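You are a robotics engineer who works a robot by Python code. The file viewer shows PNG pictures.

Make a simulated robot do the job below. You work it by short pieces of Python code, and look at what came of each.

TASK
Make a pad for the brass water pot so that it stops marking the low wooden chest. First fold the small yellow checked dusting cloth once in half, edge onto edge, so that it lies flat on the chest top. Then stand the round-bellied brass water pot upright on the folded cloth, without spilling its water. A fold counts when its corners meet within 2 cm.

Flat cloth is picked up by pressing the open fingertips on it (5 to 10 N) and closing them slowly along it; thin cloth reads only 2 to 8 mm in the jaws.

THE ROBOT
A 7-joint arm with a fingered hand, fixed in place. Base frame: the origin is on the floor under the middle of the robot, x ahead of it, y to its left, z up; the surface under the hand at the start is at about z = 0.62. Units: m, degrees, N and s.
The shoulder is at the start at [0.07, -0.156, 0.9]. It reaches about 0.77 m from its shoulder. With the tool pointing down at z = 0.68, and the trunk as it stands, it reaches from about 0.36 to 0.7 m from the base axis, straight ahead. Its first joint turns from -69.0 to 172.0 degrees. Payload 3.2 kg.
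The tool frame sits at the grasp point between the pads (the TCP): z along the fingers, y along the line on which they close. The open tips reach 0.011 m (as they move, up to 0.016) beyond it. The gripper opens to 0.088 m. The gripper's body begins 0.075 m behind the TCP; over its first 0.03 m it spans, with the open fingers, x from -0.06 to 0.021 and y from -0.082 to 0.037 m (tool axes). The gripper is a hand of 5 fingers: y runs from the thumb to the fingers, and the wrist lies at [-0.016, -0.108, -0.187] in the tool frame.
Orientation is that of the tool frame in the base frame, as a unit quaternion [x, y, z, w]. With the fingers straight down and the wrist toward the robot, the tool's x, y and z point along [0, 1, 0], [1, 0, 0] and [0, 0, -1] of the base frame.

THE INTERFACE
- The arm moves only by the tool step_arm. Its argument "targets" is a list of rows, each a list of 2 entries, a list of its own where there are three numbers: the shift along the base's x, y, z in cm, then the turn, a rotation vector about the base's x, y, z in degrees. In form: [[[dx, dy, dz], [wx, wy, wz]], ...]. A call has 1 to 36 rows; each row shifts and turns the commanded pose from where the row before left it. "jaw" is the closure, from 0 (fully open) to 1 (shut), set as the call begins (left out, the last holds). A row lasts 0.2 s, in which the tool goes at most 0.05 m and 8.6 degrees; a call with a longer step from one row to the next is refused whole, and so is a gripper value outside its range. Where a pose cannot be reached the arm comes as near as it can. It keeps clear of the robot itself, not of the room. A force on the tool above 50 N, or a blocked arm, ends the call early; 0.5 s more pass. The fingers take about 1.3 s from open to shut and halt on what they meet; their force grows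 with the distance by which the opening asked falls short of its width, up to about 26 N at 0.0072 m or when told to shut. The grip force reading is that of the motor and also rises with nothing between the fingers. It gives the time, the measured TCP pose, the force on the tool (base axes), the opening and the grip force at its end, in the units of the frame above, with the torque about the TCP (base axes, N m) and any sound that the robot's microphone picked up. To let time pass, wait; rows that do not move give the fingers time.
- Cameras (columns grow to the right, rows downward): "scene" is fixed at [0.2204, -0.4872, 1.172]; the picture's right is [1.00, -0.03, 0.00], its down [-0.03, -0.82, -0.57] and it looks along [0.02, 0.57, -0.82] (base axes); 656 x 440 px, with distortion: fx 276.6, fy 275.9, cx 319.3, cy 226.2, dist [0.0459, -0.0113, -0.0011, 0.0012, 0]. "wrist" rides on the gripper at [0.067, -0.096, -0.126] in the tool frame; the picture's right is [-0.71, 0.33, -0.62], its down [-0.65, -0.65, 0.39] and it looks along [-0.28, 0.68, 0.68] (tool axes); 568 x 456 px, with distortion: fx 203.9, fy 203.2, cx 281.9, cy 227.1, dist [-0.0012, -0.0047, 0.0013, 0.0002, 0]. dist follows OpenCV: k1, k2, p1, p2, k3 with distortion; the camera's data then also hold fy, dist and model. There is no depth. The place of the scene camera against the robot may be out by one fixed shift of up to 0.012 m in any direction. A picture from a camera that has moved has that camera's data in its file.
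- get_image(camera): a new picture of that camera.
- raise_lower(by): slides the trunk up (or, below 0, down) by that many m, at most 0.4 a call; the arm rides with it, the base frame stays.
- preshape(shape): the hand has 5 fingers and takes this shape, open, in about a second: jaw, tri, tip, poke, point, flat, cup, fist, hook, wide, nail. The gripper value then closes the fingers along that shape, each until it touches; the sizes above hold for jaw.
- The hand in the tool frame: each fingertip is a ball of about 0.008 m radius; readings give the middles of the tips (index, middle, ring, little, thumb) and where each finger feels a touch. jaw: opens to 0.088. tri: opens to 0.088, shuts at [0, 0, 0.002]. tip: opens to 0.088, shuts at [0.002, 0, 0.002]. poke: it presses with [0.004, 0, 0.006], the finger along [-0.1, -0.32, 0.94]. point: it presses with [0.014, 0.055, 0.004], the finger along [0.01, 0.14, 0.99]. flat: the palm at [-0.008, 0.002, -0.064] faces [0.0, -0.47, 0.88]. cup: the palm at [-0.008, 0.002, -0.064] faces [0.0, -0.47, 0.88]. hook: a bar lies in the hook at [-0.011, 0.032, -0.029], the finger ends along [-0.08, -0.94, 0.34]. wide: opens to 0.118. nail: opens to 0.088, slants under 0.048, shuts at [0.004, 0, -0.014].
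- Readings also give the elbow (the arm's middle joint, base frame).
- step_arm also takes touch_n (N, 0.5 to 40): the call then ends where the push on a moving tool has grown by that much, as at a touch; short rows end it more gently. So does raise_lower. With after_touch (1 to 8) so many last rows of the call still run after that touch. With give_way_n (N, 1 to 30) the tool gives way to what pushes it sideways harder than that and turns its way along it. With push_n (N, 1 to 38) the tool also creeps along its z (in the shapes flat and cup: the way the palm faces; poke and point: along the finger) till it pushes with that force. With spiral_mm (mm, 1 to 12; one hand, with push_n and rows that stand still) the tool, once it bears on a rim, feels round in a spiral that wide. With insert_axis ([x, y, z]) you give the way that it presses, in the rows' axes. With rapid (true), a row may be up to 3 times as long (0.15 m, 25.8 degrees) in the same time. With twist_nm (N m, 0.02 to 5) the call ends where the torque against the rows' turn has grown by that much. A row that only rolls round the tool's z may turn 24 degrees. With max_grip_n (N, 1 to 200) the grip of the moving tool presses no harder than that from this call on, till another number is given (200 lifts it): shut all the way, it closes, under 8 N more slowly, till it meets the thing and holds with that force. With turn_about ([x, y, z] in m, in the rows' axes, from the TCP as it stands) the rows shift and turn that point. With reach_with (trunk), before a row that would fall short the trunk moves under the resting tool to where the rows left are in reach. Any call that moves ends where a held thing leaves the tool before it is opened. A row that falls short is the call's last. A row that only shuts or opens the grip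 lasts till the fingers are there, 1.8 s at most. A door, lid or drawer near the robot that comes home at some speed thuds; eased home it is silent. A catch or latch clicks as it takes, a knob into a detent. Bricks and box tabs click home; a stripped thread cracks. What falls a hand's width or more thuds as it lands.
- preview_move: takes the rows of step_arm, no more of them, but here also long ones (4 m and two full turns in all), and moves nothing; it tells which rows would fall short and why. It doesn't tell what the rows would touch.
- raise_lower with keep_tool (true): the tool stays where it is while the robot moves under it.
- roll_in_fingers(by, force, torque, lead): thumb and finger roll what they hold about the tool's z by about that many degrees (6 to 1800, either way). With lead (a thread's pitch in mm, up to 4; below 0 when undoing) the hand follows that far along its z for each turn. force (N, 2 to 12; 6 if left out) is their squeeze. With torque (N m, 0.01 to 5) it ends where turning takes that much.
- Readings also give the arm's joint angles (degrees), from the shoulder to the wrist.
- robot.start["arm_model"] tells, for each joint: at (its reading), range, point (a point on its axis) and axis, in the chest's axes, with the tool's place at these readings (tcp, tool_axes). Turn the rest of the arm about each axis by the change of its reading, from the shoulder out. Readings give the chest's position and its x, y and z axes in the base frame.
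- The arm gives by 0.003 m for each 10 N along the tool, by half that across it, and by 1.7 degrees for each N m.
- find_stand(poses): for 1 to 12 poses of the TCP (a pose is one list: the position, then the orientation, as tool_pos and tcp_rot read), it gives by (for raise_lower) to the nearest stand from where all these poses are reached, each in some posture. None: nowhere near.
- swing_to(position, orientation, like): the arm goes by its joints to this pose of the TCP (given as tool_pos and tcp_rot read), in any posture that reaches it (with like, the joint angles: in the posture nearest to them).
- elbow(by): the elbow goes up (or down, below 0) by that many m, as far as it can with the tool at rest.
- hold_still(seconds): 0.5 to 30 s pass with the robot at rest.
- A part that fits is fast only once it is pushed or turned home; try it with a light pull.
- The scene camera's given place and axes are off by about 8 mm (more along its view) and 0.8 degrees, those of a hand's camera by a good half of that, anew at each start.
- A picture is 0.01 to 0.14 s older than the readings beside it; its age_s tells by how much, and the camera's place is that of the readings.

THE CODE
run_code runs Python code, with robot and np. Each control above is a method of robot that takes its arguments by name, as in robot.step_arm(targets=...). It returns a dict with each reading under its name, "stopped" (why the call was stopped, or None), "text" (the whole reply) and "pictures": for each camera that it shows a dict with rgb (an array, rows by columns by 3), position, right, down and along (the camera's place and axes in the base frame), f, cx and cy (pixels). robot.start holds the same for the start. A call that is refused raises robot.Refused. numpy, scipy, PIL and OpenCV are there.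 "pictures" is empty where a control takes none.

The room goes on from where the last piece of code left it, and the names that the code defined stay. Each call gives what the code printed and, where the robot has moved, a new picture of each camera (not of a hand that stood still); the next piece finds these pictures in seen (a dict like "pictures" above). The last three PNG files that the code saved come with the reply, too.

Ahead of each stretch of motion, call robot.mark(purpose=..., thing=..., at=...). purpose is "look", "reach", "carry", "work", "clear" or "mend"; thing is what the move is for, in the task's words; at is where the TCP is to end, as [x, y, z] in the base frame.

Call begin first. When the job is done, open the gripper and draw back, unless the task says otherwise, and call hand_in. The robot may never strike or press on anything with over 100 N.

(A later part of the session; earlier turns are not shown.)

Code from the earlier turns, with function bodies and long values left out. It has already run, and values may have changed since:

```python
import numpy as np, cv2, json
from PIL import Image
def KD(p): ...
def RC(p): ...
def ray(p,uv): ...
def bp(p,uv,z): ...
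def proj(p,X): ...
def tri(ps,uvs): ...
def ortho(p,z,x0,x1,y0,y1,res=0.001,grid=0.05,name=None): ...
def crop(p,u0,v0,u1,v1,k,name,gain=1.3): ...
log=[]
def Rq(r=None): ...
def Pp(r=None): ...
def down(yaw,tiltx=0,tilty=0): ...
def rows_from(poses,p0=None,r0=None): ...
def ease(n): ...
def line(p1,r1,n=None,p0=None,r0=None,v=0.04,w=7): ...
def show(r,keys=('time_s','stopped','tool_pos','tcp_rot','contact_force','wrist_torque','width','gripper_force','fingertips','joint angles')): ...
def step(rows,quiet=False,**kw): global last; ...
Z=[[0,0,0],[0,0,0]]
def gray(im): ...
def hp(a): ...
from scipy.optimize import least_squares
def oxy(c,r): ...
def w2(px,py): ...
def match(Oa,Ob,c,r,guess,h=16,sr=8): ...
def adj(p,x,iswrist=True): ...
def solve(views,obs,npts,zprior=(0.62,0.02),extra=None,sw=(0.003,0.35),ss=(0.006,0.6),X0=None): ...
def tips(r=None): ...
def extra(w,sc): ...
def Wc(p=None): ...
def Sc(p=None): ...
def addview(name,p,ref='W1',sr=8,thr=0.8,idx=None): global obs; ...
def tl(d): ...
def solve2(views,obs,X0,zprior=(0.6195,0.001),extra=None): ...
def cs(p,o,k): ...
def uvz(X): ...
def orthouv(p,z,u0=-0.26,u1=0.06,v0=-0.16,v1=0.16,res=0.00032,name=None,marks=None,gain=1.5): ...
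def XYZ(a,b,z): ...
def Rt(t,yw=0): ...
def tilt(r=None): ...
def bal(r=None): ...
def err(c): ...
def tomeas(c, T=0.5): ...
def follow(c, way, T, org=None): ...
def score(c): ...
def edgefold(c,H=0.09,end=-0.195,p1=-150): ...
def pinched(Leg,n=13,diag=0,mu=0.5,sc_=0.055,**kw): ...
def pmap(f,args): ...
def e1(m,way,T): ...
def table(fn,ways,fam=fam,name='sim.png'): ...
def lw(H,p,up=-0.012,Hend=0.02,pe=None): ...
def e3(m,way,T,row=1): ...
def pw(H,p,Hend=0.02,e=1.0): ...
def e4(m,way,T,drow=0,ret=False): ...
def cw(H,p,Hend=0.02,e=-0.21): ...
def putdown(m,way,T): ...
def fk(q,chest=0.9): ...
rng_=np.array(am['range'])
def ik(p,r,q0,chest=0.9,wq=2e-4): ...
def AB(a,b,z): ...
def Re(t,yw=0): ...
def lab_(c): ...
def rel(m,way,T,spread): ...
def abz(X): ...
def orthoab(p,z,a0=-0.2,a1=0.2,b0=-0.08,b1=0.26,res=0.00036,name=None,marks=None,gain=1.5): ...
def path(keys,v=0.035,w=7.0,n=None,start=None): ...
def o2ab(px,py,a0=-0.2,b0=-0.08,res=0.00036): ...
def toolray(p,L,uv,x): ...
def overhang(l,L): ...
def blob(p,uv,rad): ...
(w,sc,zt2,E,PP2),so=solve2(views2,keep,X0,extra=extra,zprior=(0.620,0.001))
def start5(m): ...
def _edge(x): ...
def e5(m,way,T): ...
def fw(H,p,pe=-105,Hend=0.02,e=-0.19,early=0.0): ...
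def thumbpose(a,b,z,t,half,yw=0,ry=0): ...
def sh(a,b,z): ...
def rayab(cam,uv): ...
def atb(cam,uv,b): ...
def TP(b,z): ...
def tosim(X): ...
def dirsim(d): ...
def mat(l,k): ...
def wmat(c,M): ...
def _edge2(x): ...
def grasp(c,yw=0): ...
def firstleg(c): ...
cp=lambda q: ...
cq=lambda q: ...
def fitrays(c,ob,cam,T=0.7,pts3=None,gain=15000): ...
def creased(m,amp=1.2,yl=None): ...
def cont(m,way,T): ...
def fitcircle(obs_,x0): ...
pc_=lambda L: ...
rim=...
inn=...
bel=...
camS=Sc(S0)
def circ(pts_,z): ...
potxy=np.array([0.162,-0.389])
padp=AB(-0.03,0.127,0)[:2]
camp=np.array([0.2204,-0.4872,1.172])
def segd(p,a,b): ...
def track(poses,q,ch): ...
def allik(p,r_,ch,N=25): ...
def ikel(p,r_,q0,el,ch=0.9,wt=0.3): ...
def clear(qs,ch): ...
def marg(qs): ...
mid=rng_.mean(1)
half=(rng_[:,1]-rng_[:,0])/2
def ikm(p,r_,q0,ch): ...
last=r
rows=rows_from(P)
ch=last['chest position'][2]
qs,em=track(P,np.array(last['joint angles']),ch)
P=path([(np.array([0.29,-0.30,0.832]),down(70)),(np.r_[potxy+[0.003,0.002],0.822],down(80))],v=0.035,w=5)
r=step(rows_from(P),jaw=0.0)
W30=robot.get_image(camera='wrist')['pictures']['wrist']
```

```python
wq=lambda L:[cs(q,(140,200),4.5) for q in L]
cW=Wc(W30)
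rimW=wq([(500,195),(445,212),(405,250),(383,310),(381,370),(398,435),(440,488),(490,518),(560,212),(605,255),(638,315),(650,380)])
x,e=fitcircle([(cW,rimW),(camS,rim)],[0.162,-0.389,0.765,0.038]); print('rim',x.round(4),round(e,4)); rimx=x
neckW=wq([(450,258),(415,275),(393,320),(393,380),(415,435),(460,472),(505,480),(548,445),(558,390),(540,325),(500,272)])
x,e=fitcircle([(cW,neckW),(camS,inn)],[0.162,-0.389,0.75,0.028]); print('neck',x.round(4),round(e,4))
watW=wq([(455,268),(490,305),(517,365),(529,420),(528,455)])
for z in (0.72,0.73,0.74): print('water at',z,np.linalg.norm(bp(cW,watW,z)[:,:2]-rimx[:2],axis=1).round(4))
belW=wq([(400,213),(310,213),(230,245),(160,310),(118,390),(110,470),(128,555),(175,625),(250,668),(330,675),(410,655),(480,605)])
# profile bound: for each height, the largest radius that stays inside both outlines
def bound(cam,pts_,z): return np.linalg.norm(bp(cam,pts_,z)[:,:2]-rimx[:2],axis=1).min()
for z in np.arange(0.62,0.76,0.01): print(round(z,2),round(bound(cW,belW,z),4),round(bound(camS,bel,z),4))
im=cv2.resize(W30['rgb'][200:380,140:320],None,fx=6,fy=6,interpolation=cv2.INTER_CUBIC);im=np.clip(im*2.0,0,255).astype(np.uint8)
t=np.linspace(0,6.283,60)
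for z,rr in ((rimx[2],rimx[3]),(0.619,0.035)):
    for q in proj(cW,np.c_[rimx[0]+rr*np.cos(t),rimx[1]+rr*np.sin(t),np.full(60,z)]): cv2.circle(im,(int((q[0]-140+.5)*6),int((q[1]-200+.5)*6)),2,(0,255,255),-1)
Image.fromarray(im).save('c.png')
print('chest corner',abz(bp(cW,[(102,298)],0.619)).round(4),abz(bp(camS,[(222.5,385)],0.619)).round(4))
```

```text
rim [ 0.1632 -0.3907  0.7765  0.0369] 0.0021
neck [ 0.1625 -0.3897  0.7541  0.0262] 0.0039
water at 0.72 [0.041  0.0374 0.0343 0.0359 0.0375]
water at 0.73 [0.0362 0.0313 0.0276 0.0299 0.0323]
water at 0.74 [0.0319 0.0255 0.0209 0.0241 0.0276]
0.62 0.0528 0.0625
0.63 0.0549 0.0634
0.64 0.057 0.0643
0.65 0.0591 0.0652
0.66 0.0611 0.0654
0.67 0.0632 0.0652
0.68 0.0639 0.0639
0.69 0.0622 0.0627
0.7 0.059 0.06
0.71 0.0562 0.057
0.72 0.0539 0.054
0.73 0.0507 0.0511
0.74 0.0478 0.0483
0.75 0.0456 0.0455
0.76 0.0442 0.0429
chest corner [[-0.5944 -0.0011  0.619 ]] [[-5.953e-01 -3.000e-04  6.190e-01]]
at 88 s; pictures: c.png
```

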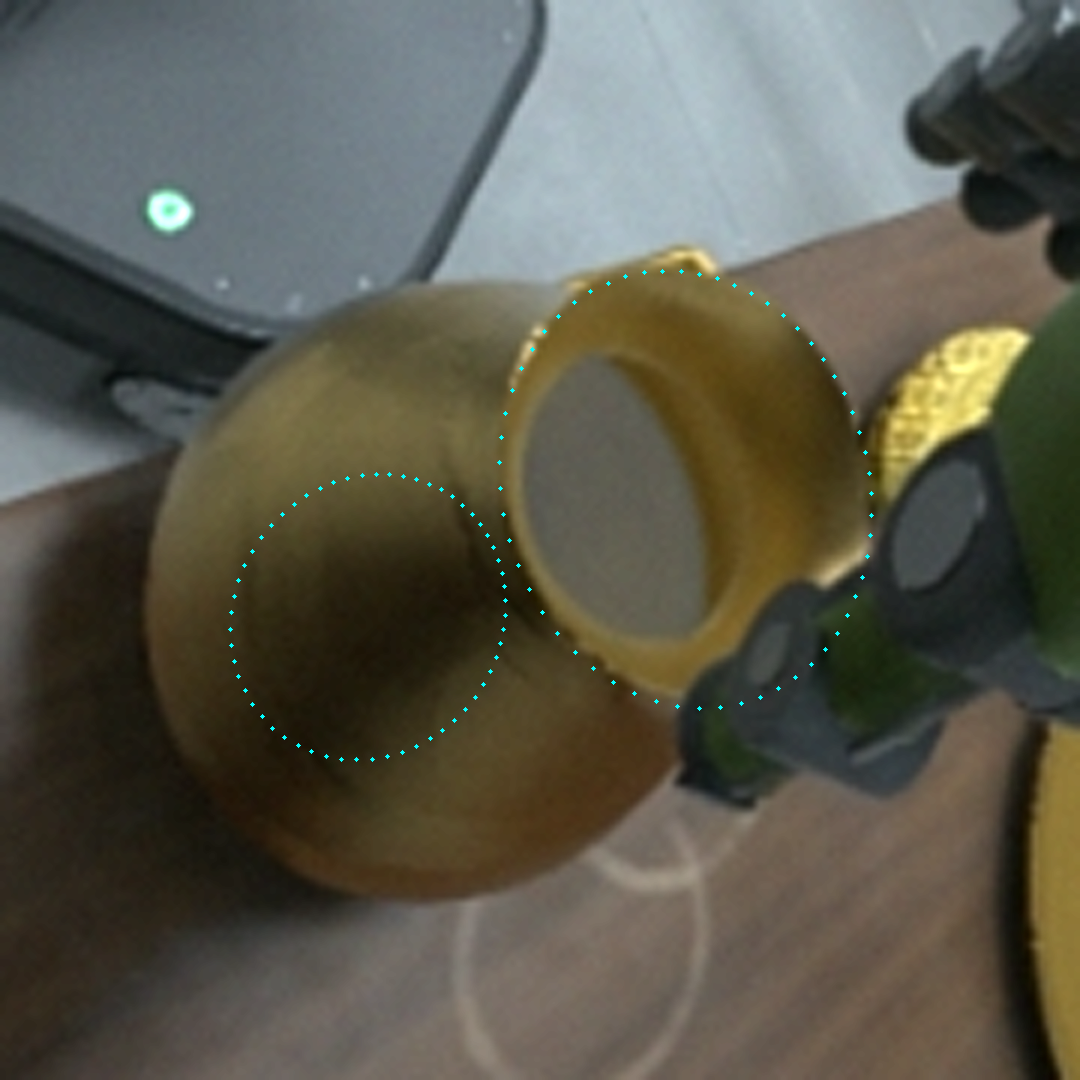

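```python
potxy=rimx[:2].copy(); Rg=down(80)
gp=np.r_[potxy,0.756]-Rg.apply([-0.005,0,0])
robot.mark(purpose='reach',thing='brass water pot',at=[float(x) for x in gp])
P=path([(np.r_[gp[:2],0.798],Rg),(gp,Rg)],v=0.008,w=3)
r=step(rows_from(P),jaw=0.0,touch_n=5)
print(gp,Rq().inv().apply(np.r_[potxy,0.7765]-Pp()).round(4))
W31=robot.get_image(camera='wrist')['pictures']['wrist']
crop(W31,170,160,390,380,5,'c.png',2.0)
```

```text
stopped: None
time_s: 91.4
tool_pos: [0.1581, -0.3891, 0.7553]
tcp_rot: [0.085, 0.996, 0.0, 0.001]
contact_force: [-0.1, 0.6, -0.2]
wrist_torque: [0.02, 0.0, -0.01]
width: 0.0881
gripper_force: 0.1
shape: jaw
fingertips: [[0.009, 0.0501, -0.001], [-0.0087, 0.0518, 0.0043], [-0.028, 0.0513, -0.0003], [-0.0452, 0.0452, -0.0201], [0.0006, -0.0518, 0.0028]]
touch: [[0.0067, 0.0355, -0.0207], -, -, -, -]
joint angles: [97.5, 137.5, 67.4, 108.7, -66.0, -87.8, -111.9]
elbow: [-0.093, -0.344, 1.0237]
joints allow a turn about the tool's z of: [60.0, -100.0]
trunk travel left (down, up): [-0.686, 0.154]
chest position: [-0.0008, -0.002, 1.0571]
chest axes: [[1.0, 0.0, 0.0007], [0.0, 1.0, 0.0019], [-0.0007, -0.0019, 1.0]]
[ 0.15831354 -0.38986953  0.756     ] [-0.0054 -0.0007 -0.0212]
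at 91 s; pictures: scene, wrist, c.png
```

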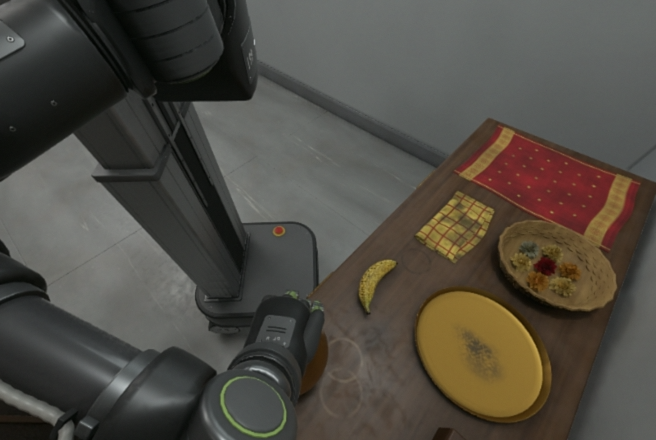

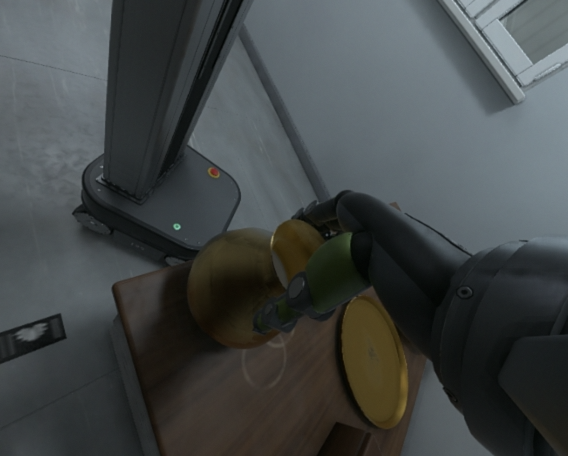

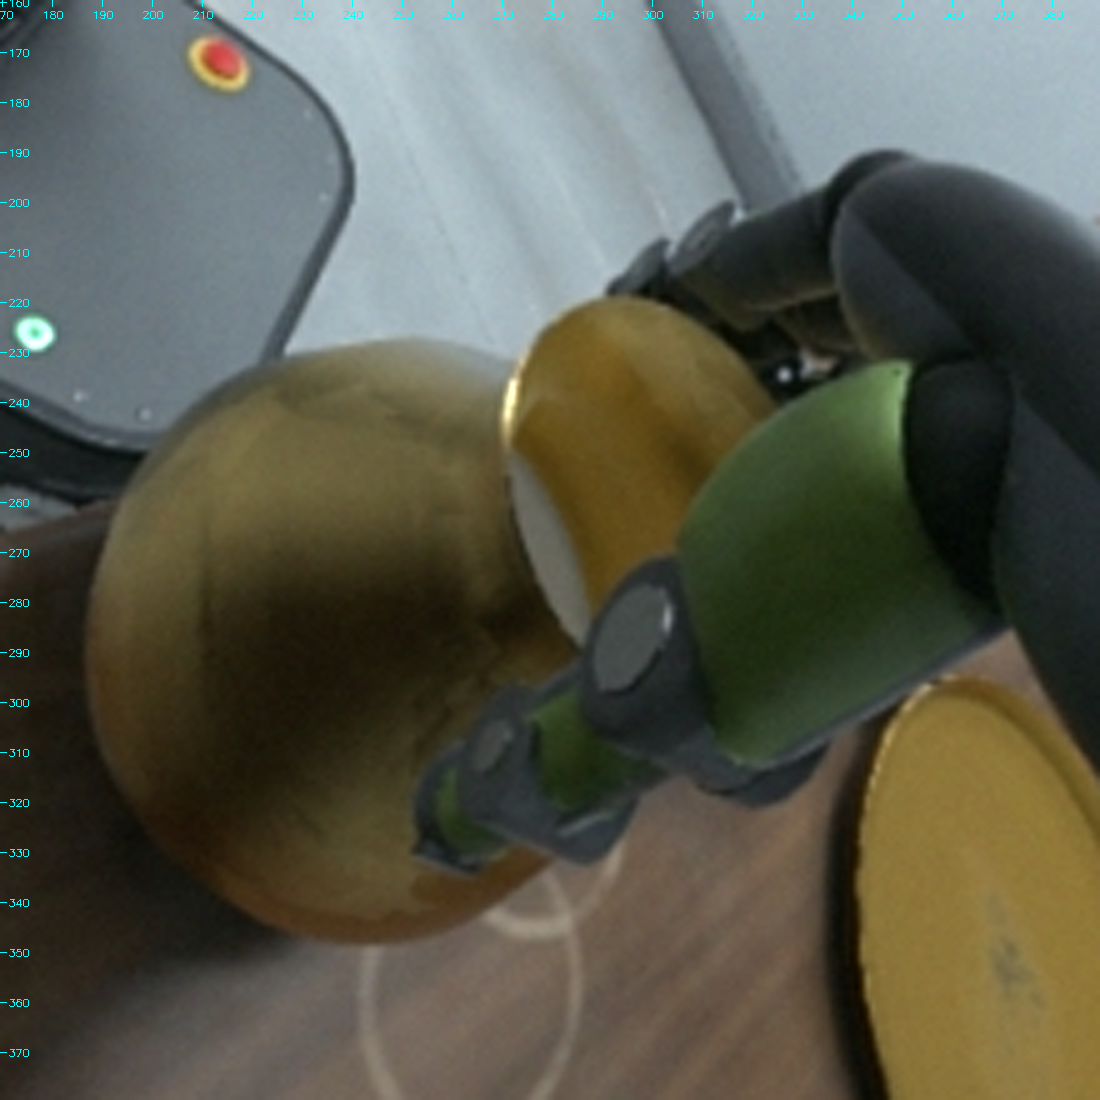

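```python
print({k:v for k,v in last.items() if k not in('pictures','text')})
w=robot.get_image(camera='wrist')['pictures']['wrist']; s=robot.get_image(camera='scene')['pictures']['scene']
from PIL import Image
Image.fromarray(w['rgb']).resize((1136,912),Image.LANCZOS).save('w.png')
Image.fromarray(s['rgb']).resize((1312,880),Image.LANCZOS).save('s.png')
```

```text
{'stopped': None, 'time_s': 91.4, 'tool_pos': [0.1581, -0.3891, 0.7553], 'tcp_rot': [0.085, 0.996, 0.0, 0.001], 'contact_force': [-0.1, 0.6, -0.2], 'wrist_torque': [0.02, 0.0, -0.01], 'width': 0.0881, 'gripper_force': 0.1, 'shape': 'jaw', 'fingertips': [[0.009, 0.0501, -0.001], [-0.0087, 0.0518, 0.0043], [-0.028, 0.0513, -0.0003], [-0.0452, 0.0452, -0.0201], [0.0006, -0.0518, 0.0028]], 'touch': [[0.0067, 0.0355, -0.0207], None, None, None, None], 'joint angles': [97.5, 137.5, 67.4, 108.7, -66.0, -87.8, -111.9], 'elbow': [-0.093, -0.344, 1.0237], "joints allow a turn about the tool's z of": [60.0, -100.0], 'trunk travel left (down, up)': [-0.686, 0.154], 'chest position': [-0.0008, -0.002, 1.0571], 'chest axes': [[1.0, 0.0, 0.0007], [0.0, 1.0, 0.0019], [-0.0007, -0.0019, 1.0]]}
at 91 s; pictures: w.png, s.png
```

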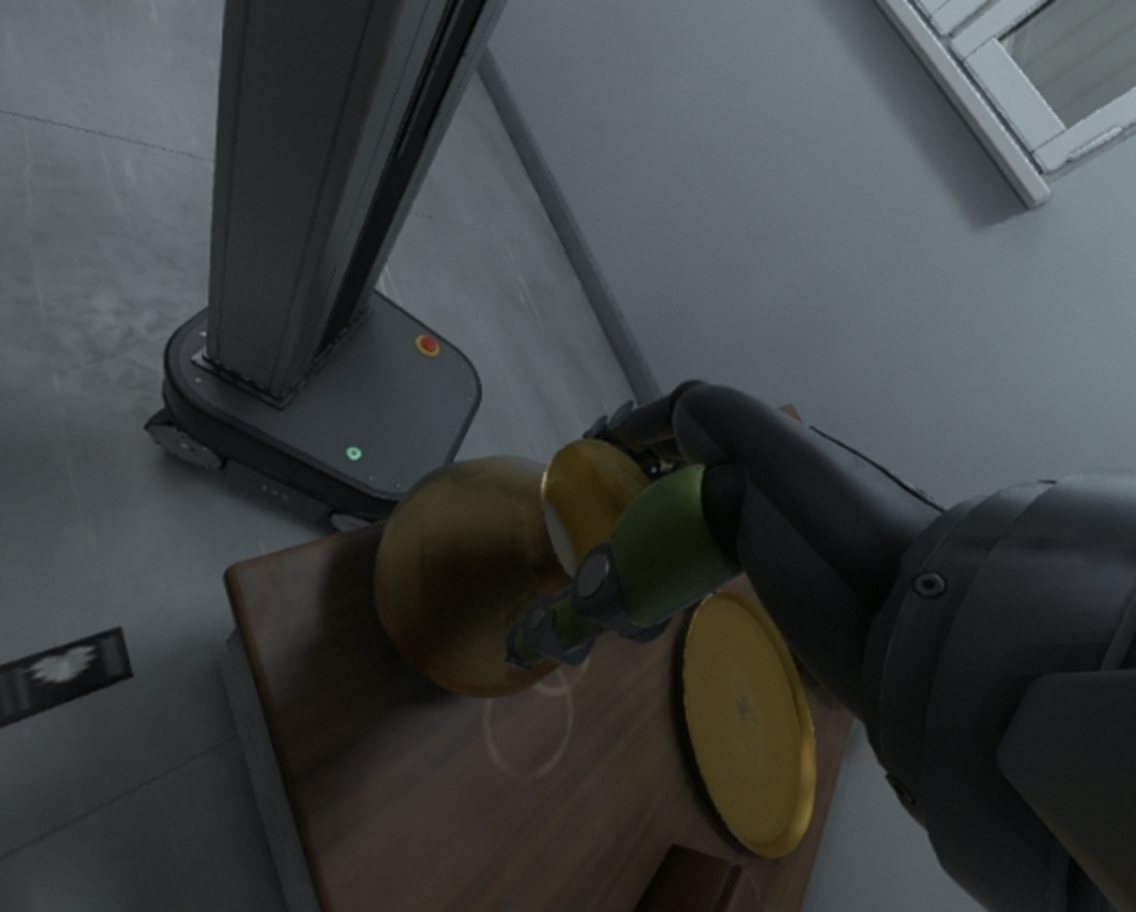

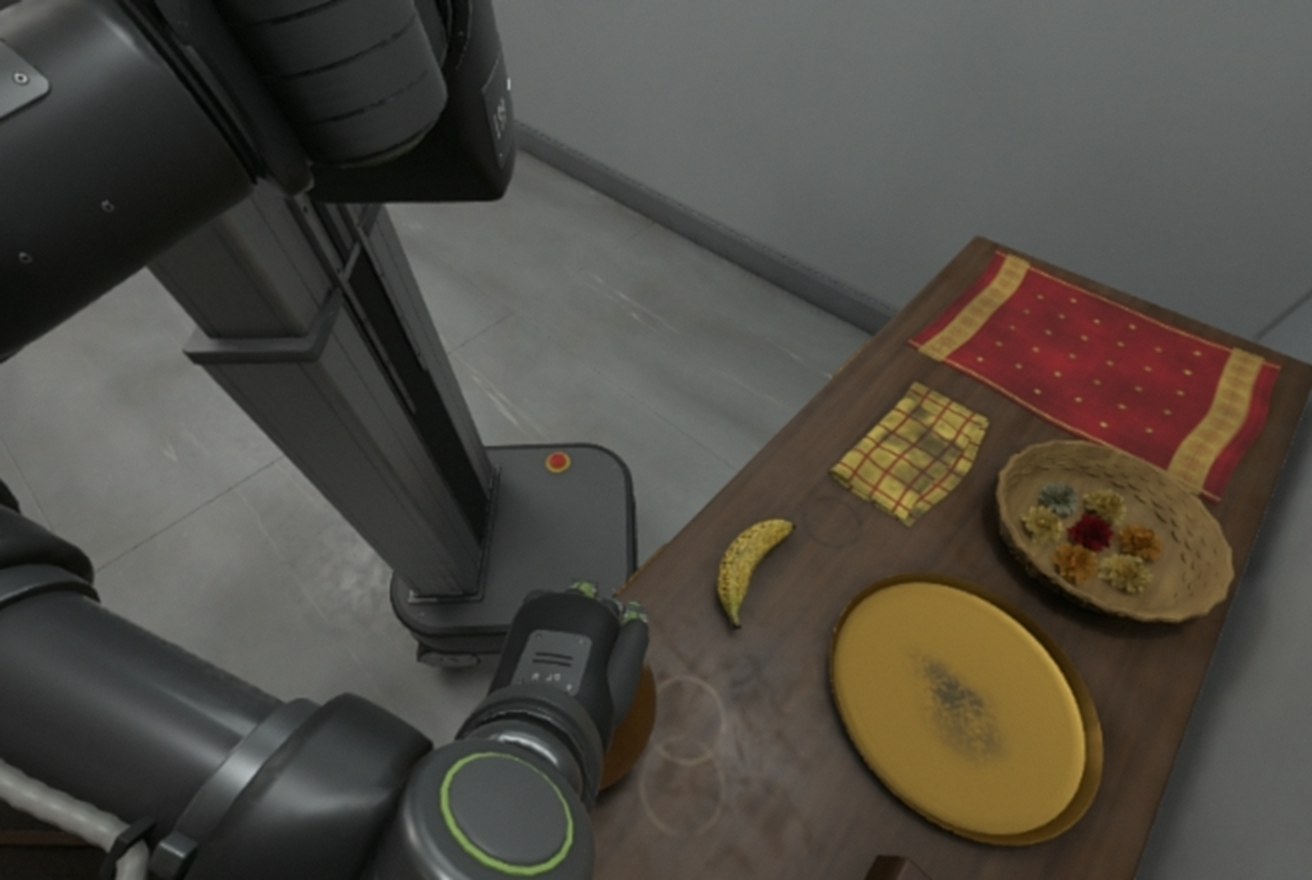

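```python
crop(w,230,170,380,360,6,'c1.png',2.2)
```

```text
at 91 s; pictures: c1.png
```

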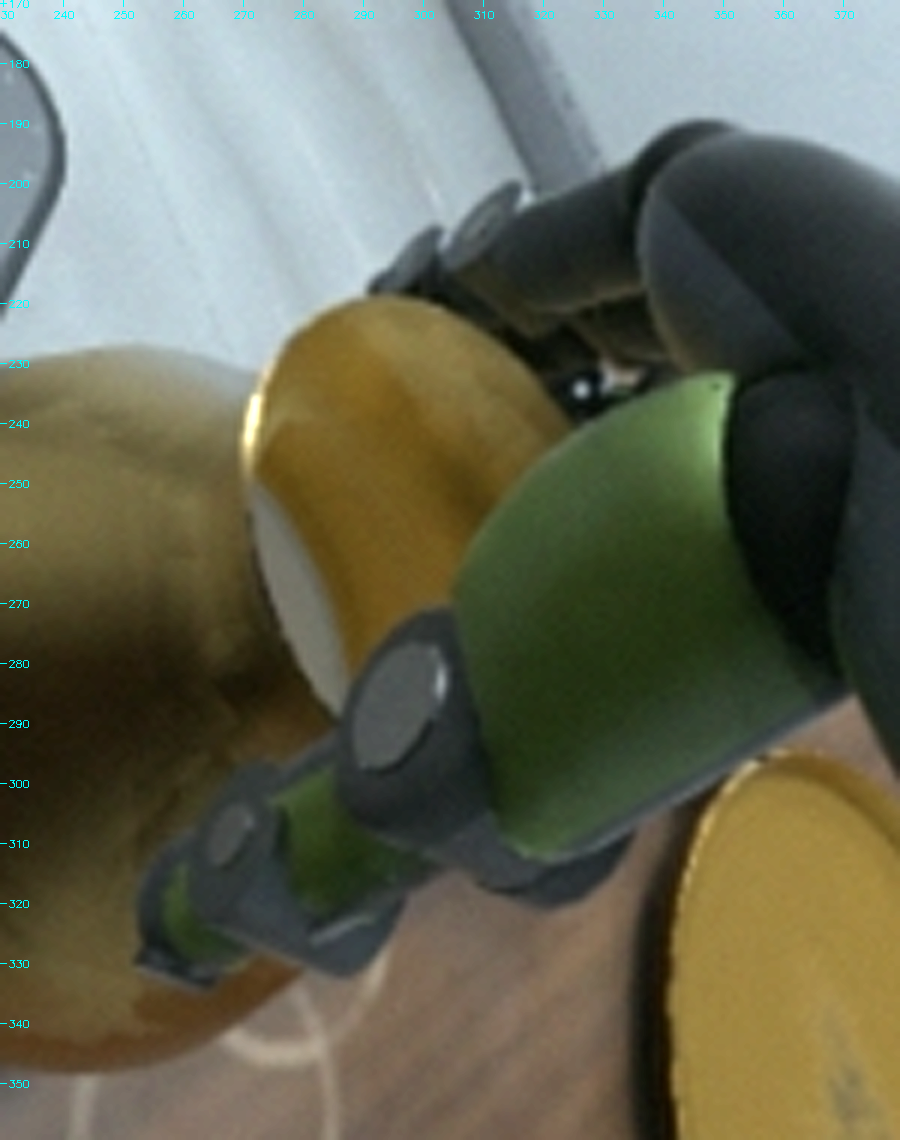

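```python
wpic=w
w=np.array(so['x'][:6]); print(w)
W=Wc(wpic)
print('tips px',np.round(proj(W,tips()),1))
def tool_plane(W,uv,x):
    d=Rq().inv().apply(ray(W,uv)); o=Rq().inv().apply(np.array(W['position'])-Pp())
    return o+d*((x-o[0])/d[:,0:1])
print('thumb joints (side discs)',np.round(tool_plane(W,[[267.5,308.5],[295.5,287]],0.010),4))
print('index joints (side discs)',np.round(tool_plane(W,[[298,213],[310,206.5],[345,197]],0.018),4))
th=np.radians(np.arange(0,360,15))
rim=np.c_[0.1632+0.037*np.cos(th),-0.3907+0.037*np.sin(th),0*th+0.7765]
pic=dict(wpic); im=wpic['rgb'].copy()
k=6;u0,v0=230,170
im=cv2.resize(im[170:360,230:380],None,fx=k,fy=k,interpolation=cv2.INTER_CUBIC); im=np.clip(im*2.2,0,255).astype(np.uint8)
for q in proj(W,rim): cv2.circle(im,(int((q[0]-u0+.5)*k),int((q[1]-v0+.5)*k)),3,(255,0,0),-1)
for q in proj(W,tips()): cv2.circle(im,(int((q[0]-u0+.5)*k),int((q[1]-v0+.5)*k)),4,(0,255,255),-1)
q=proj(W,Pp()+Rq().apply([0.0067,0.0355,-0.0207]))[0]; cv2.circle(im,(int((q[0]-u0+.5)*k),int((q[1]-v0+.5)*k)),4,(255,0,255),-1)
Image.fromarray(im).save('c1.png')
print(robot.start.keys())
```

```text
[-0.00380305 -0.00285523 -0.01231483 -0.00635087 -0.00010717  0.01075877]
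tips px [[295.1 221.3]
 [303.6 232.7]
 [318.4 242.5]
 [342.4 250.5]
 [260.3 320.1]]
thumb joints (side discs) [[ 0.01   -0.0506 -0.0177]
 [ 0.01   -0.0393 -0.0404]]
index joints (side discs) [[ 0.018   0.0424 -0.0179]
 [ 0.018   0.0398 -0.0347]
 [ 0.018   0.0195 -0.0749]]
dict_keys(['stopped', 'text', 'time_s', 'tool_pos', 'tcp_rot', 'contact_force', 'wrist_torque', 'width', 'gripper_force', 'shape', 'fingertips', 'joint angles', 'elbow', 'trunk travel left (down, up)', 'chest position', 'chest axes', 'pictures', 'arm_model'])
at 91 s; pictures: c1.png
```

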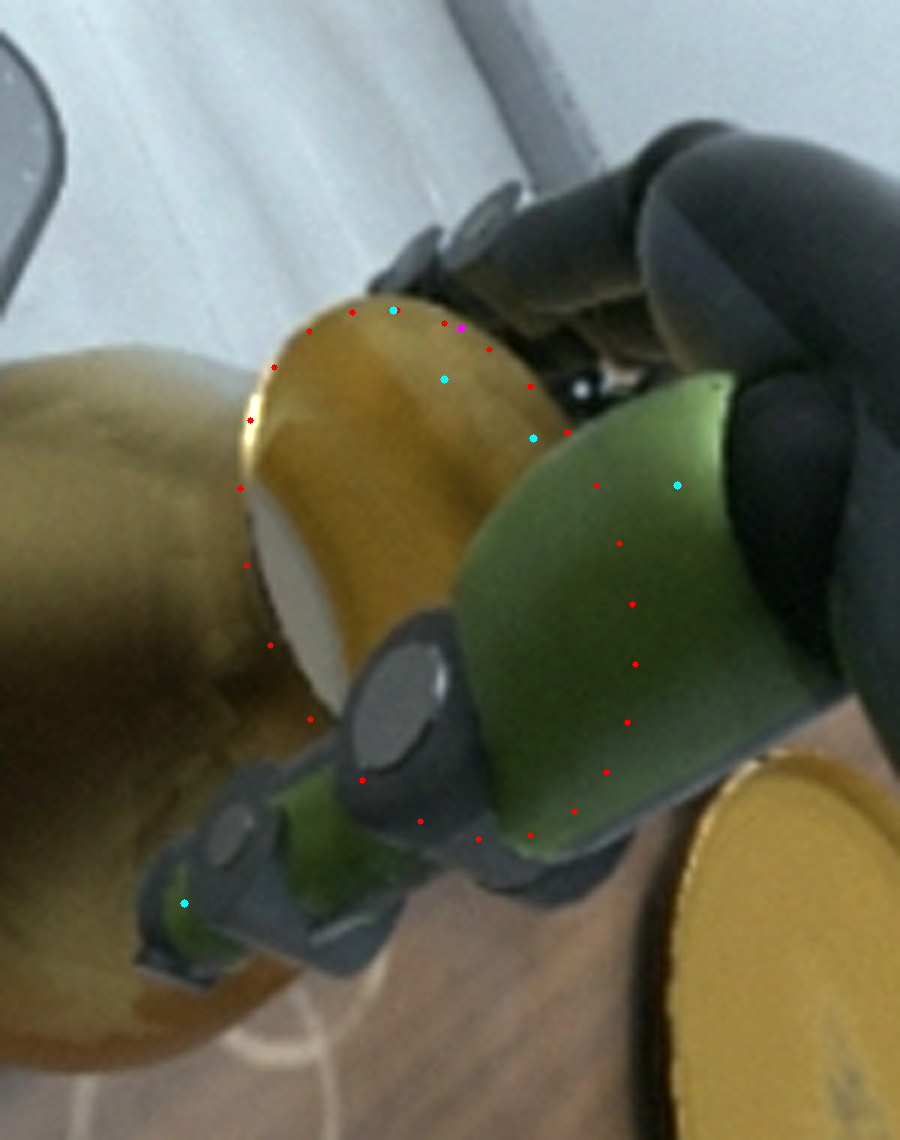

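```python
rimc=np.array([0.1632,-0.3907,0.7765])
off=np.array([-0.005,-0.002,-0.0165])
Rg2=down(80,6); g2=rimc-Rg2.apply(off); print(g2,g2-Pp())
spot=AB(-0.025,0.127,0)
for yaw in (50,60,70,80):
    Re_=down(yaw,6)
    e=np.r_[spot[:2],0.7765+0.004]-Re_.apply(off)
    keys=[(g2,Rg2),(g2+[0,0,0.055],Rg2)]
    for f_ in np.linspace(0.125,1,8):
        keys.append((g2+[0,0,0.055]+f_*np.r_[(e-g2)[:2],0],down(80+(yaw-80)*f_,6)))
    keys+= [(e-[0,0,0.01],Re_),(e+[0,0,0.06],Re_)]
    r=robot.preview_move(targets=rows_from(keys))
    print(yaw,np.round(e,4),r['text'][:500])
```

```text
[ 0.15832186 -0.38957145  0.75988133] [ 0.00022186 -0.00047145  0.00458133]
50 [ 0.5375 -0.1144  0.7639] every row is in reach
fingertips at the last pose, as now bent (base frame): [[0.562, -0.071, 0.82], [0.577, -0.081, 0.815], [0.591, -0.094, 0.82], [0.603, -0.107, 0.839], [0.504, -0.155, 0.827]]
60 [ 0.5369 -0.1151  0.7639] every row is in reach
fingertips at the last pose, as now bent (base frame): [[0.554, -0.068, 0.82], [0.57, -0.076, 0.815], [0.586, -0.086, 0.82], [0.599, -0.097, 0.839], [0.51, -0.161, 0.827]]
70 [ 0.5365 -0.1158  0.7639] every row is in reach
fingertips at the last pose, as now bent (base frame): [[0.545, -0.066, 0.82], [0.563, -0.071, 0.815], [0.58, -0.078, 0.82], [0.595, -0.087, 0.839], [0.519, -0.165, 0.827]]
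80 [ 0.5363 -0.1167  0.7639] every row is in reach
fingertips at the last pose, as now bent (base frame): [[0.536, -0.067, 0.82], [0.554, -0.068, 0.815], [0.572, -0.072, 0.82], [0.588, -0.078, 0.839], [0.527, -0.168, 0.827]]
at 91 s; pictures: scene, wrist
```

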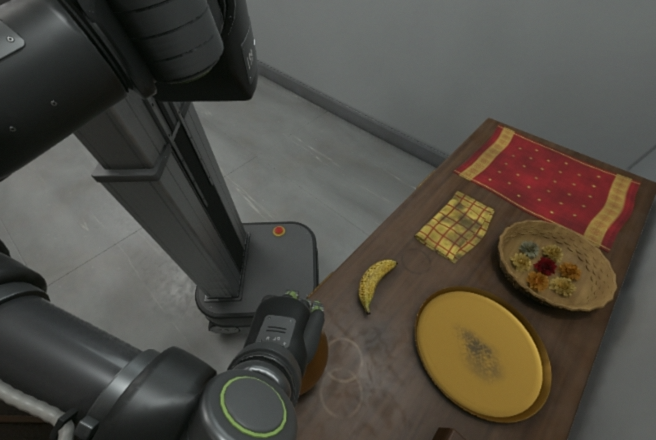

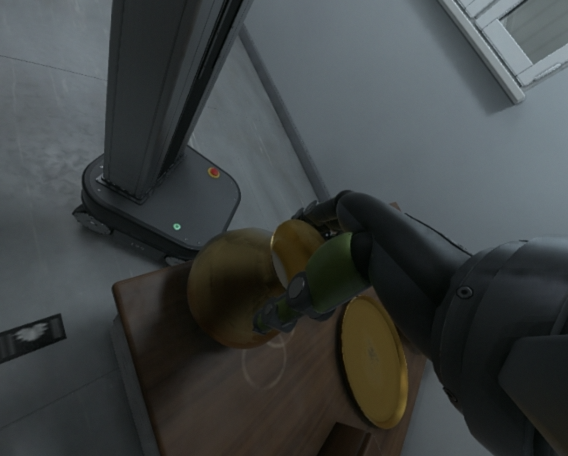

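```python
robot.mark(purpose='reach',thing='brass water pot',at=[float(x) for x in g2])
P=[(Pp()+(g2-Pp())*f_,down(80,6*f_)) for f_ in (0.5,1.0)]
r=step(rows_from(P),jaw=0.0)
print(r['touch'],r['contact_force'])
if r['stopped'] is None and np.linalg.norm(r['contact_force'])<3:
    r=step([Z]*5,jaw=1.0,max_grip_n=200)
    print(r['text'])
```

```text
stopped: None
time_s: 92.2
tool_pos: [0.1577, -0.39, 0.7612]
tcp_rot: [0.087, 0.995, -0.055, -0.004]
contact_force: [-0.9, 0.2, 0.0]
wrist_torque: [-0.03, -0.01, 0.02]
width: 0.0881
gripper_force: 0.1
shape: jaw
fingertips: [[0.009, 0.0501, -0.001], [-0.0087, 0.0518, 0.0043], [-0.028, 0.0513, -0.0003], [-0.0452, 0.0452, -0.0201], [0.0006, -0.0518, 0.0028]]
joint angles: [95.0, 139.6, 70.3, 115.0, -70.8, -84.8, -107.5]
elbow: [-0.1016, -0.3387, 1.0311]
joints allow a turn about the tool's z of: [40.0, -110.0]
trunk travel left (down, up): [-0.686, 0.154]
chest position: [-0.0008, -0.0021, 1.057]
chest axes: [[1.0, 0.0, 0.0007], [0.0, 1.0, 0.002], [-0.0007, -0.002, 1.0]]
Traceback (most recent call last):
  File "code81", line 5, in <module>
    print(r['touch'],r['contact_force'])
          ~^^^^^^^^^
KeyError: 'touch'
at 92 s; pictures: scene, wrist
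```

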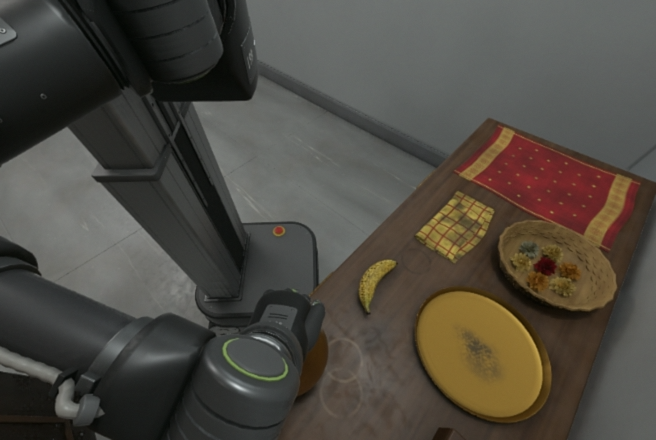

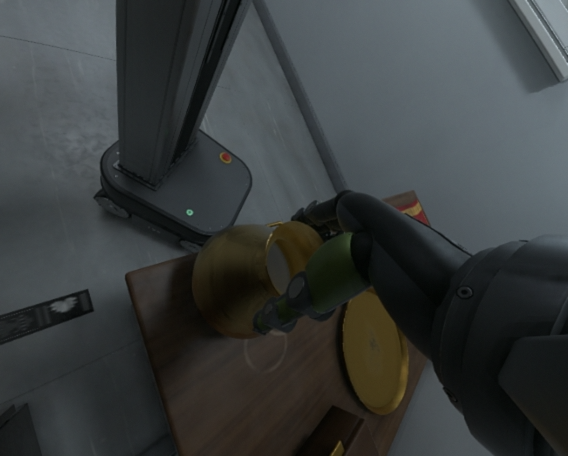

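```python
r=step([Z]*5,jaw=1.0,max_grip_n=200)
wp=robot.get_image(camera='wrist')['pictures']['wrist']
crop(wp,180,170,380,360,5,'c1.png',2.2)
```

```text
stopped: None
time_s: 94.8
tool_pos: [0.1577, -0.3896, 0.7612]
tcp_rot: [0.088, 0.995, -0.051, -0.002]
contact_force: [0.4, 0.8, 0.5]
mean force: [-0.14, 0.45, 0.18]
wrist_torque: [0.26, -0.05, 0.02]
width: 0.0606
gripper_force: 26.7
shape: jaw
fingertips: [[0.0099, 0.0448, -0.0003], [-0.0103, 0.0354, 0.0035], [-0.0273, 0.0347, -0.0001], [-0.0452, 0.0349, -0.0143], [-0.0009, -0.036, 0.0023]]
touch: [[0.0082, 0.0352, -0.0194], [-0.0082, 0.0312, 0.0036], -, -, [0.0005, -0.0366, -0.0121]]
joint angles: [95.2, 139.5, 70.1, 114.6, -70.4, -85.0, -107.9]
elbow: [-0.0996, -0.3373, 1.0356]
joints allow a turn about the tool's z of: [40.0, -110.0]
trunk travel left (down, up): [-0.686, 0.154]
chest position: [-0.0009, -0.0021, 1.0571]
chest axes: [[1.0, 0.0, 0.0008], [0.0, 1.0, 0.0019], [-0.0008, -0.0019, 1.0]]
at 95 s; pictures: scene, wrist, c1.png
```

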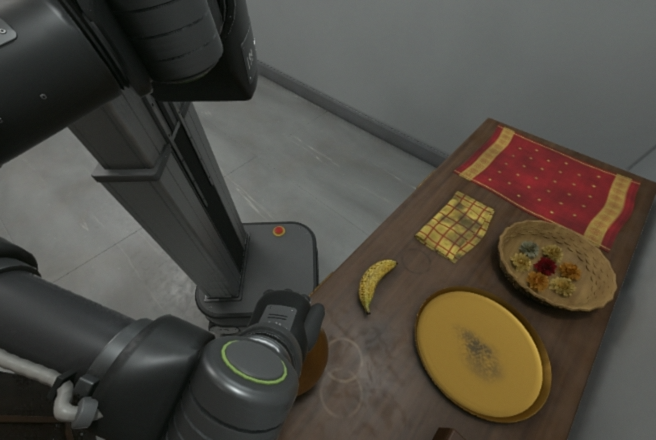

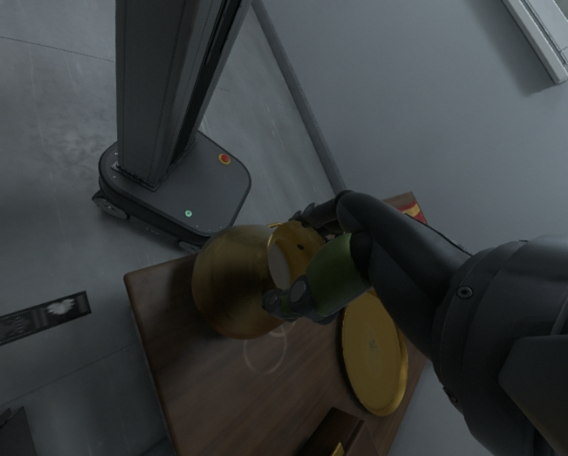

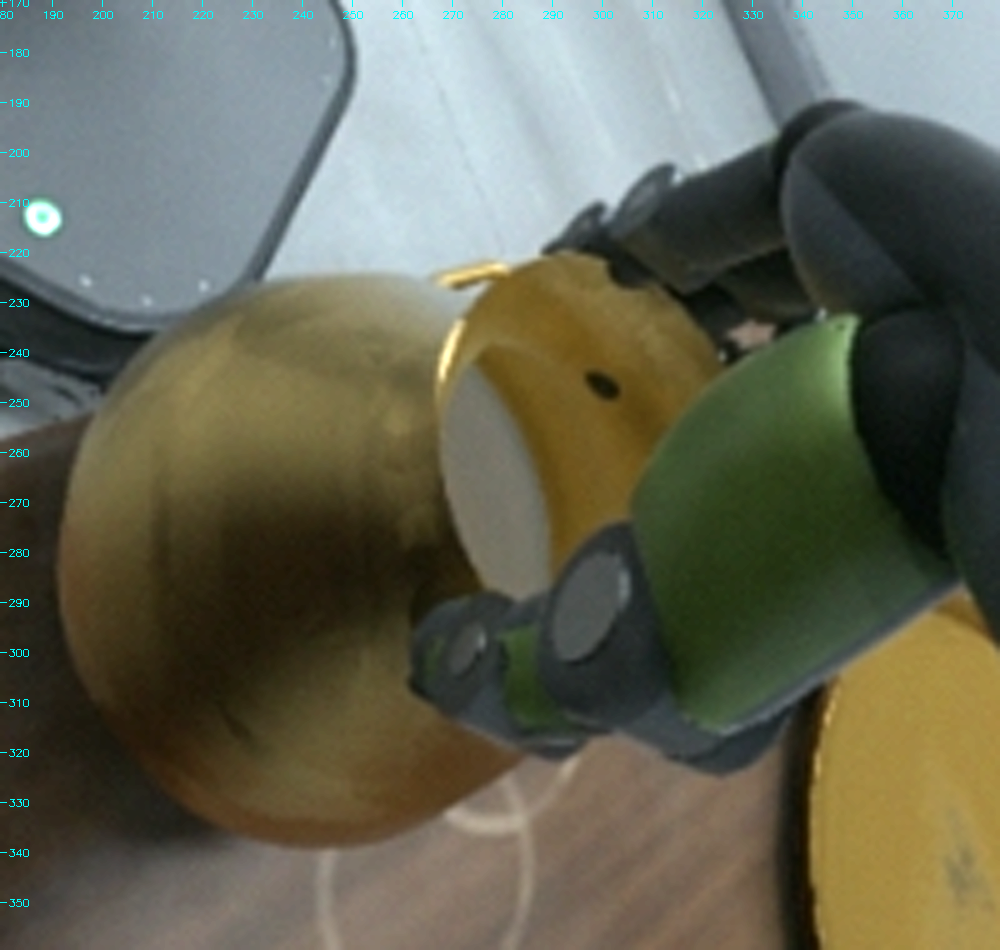

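```python
wp0=wp; grip0=dict(last)
robot.mark(purpose='carry',thing='brass water pot',at=[0.537,-0.115,0.764])
r=step([[[0,0,d],[0,0,0]] for d in (0.2,0.3,0.4,0.4,0.3)])
wp=robot.get_image(camera='wrist')['pictures']['wrist']
crop(wp,180,170,380,360,5,'c1.png',2.2)
```

```text
stopped: None
time_s: 96.3
tool_pos: [0.1584, -0.3906, 0.7751]
tcp_rot: [0.088, 0.995, -0.055, -0.003]
contact_force: [0.5, -0.2, -8.3]
wrist_torque: [0.04, 0.02, 0.02]
width: 0.0593
gripper_force: 26.2
shape: jaw
fingertips: [[0.0088, 0.0452, 0.0002], [-0.0111, 0.0337, 0.0043], [-0.0281, 0.0316, -0.0002], [-0.0452, 0.0349, -0.0143], [0.0003, -0.0371, 0.002]]
touch: [[0.0073, 0.034, -0.0177], [-0.0082, 0.0293, 0.0045], [-0.0264, 0.0299, -0.0144], -, [0.0011, -0.0374, -0.0125]]
joint angles: [96.4, 140.8, 72.4, 116.0, -70.8, -87.8, -106.3]
elbow: [-0.1038, -0.3354, 1.0292]
joints allow a turn about the tool's z of: [30.0, -110.0]
trunk travel left (down, up): [-0.686, 0.154]
chest position: [0.0001, -0.0043, 1.06]
chest axes: [[1.0, 0.0, 0.0004], [0.0, 1.0, 0.0028], [-0.0004, -0.0028, 1.0]]
at 96 s; pictures: scene, wrist, c1.png
```

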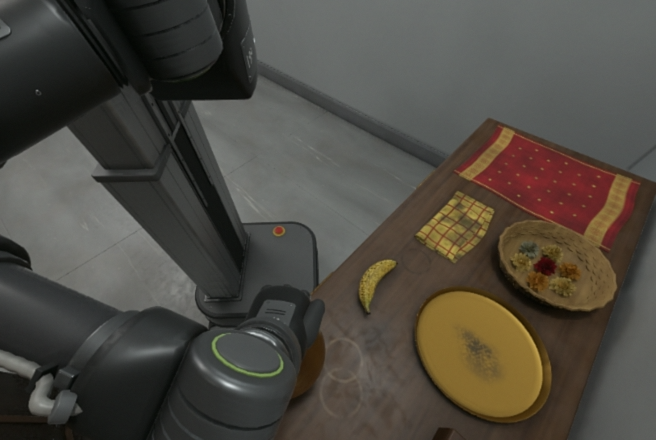

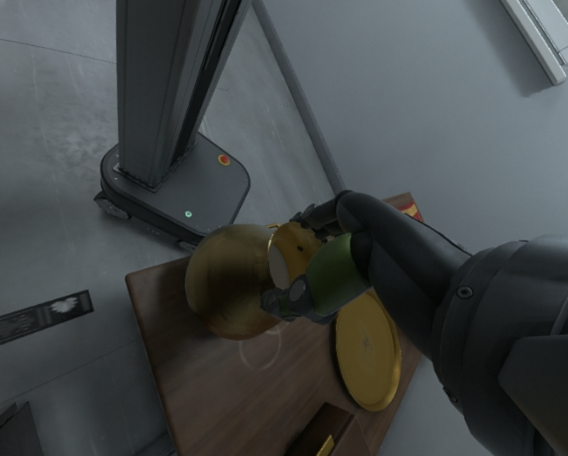

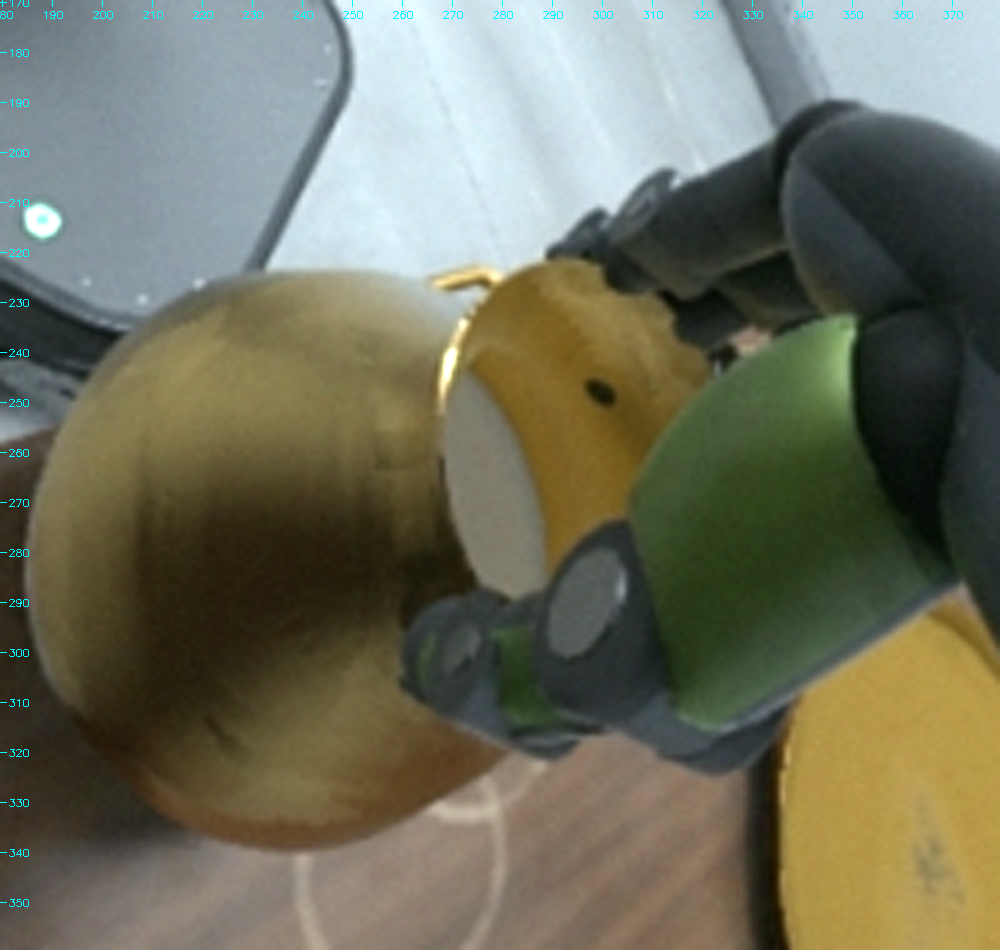

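```python
from scipy.ndimage import map_coordinates, gaussian_filter
def sil(pic,c,r0,angs,span=9):
    im=gaussian_filter(np.log(pic['rgb'].astype(float)+8),(0.7,0.7,0)); out=[]
    for a in np.radians(angs):
        rr=np.arange(r0-span,r0+span,0.25); u=c[0]+rr*np.cos(a); v=c[1]+rr*np.sin(a)
        ch=[map_coordinates(im[...,i],[v,u],order=1) for i in range(3)]
        g=np.abs(np.gradient(ch[0]-ch[2]))*1.5+np.abs(np.gradient(ch[1]))+np.abs(np.gradient(ch[0]-ch[1]))*3
        i=np.argmax(g); out.append((u[i],v[i]))
    return np.array(out)
def sphere(pic,pts):
    W=Wc(pic); d=ray(W,pts); d/=np.linalg.norm(d,axis=1,keepdims=True)
    def res(x):
        ax=x[:3]/np.linalg.norm(x[:3]); return np.r_[(np.arccos(d@ax)-x[3])*204,np.linalg.norm(x[:3])-1]
    m=d.mean(0); so_=least_squares(res,np.r_[m/np.linalg.norm(m),0.28],loss='soft_l1',f_scale=0.5)
    ax=so_.x[:3]/np.linalg.norm(so_.x[:3]); return np.array(W['position']),ax,so_.x[3],np.abs(so_.fun).mean()
angs=np.arange(70,285,6)
ims=[]
for pic,c,rd in ((wp0,(248,281),grip0),(wp,(243,281),last)):
    pts=sil(pic,c,57,angs,6); o,ax,ha,e=sphere(pic,pts)
    C=o+ax*0.2275
    print(np.round(ha,4),round(e,2),'dist if r=.064',round(0.064/np.sin(ha),4),'C',np.round(C,4),'tool',np.round(Rq(rd).inv().apply(C-Pp(rd)),4))
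    im=cv2.resize(pic['rgb'][200:360,170:330],None,fx=4,fy=4,interpolation=cv2.INTER_CUBIC); im=np.clip(im*2.2,0,255).astype(np.uint8)
    for q in pts: cv2.circle(im,(int((q[0]-170+.5)*4),int((q[1]-200+.5)*4)),2,(255,0,0),-1)
    ims.append(im)
Image.fromarray(np.hstack(ims)).save('c1.png')
```

```text
0.2557 0.65 dist if r=.064 0.2531 C [ 0.1528 -0.3959  0.703 ] tool [ 0.004  -0.0011  0.0586]
0.257 0.79 dist if r=.064 0.2518 C [ 0.148  -0.4001  0.7166] tool [ 0.0088 -0.0047  0.0594]
at 96 s; pictures: c1.png
```

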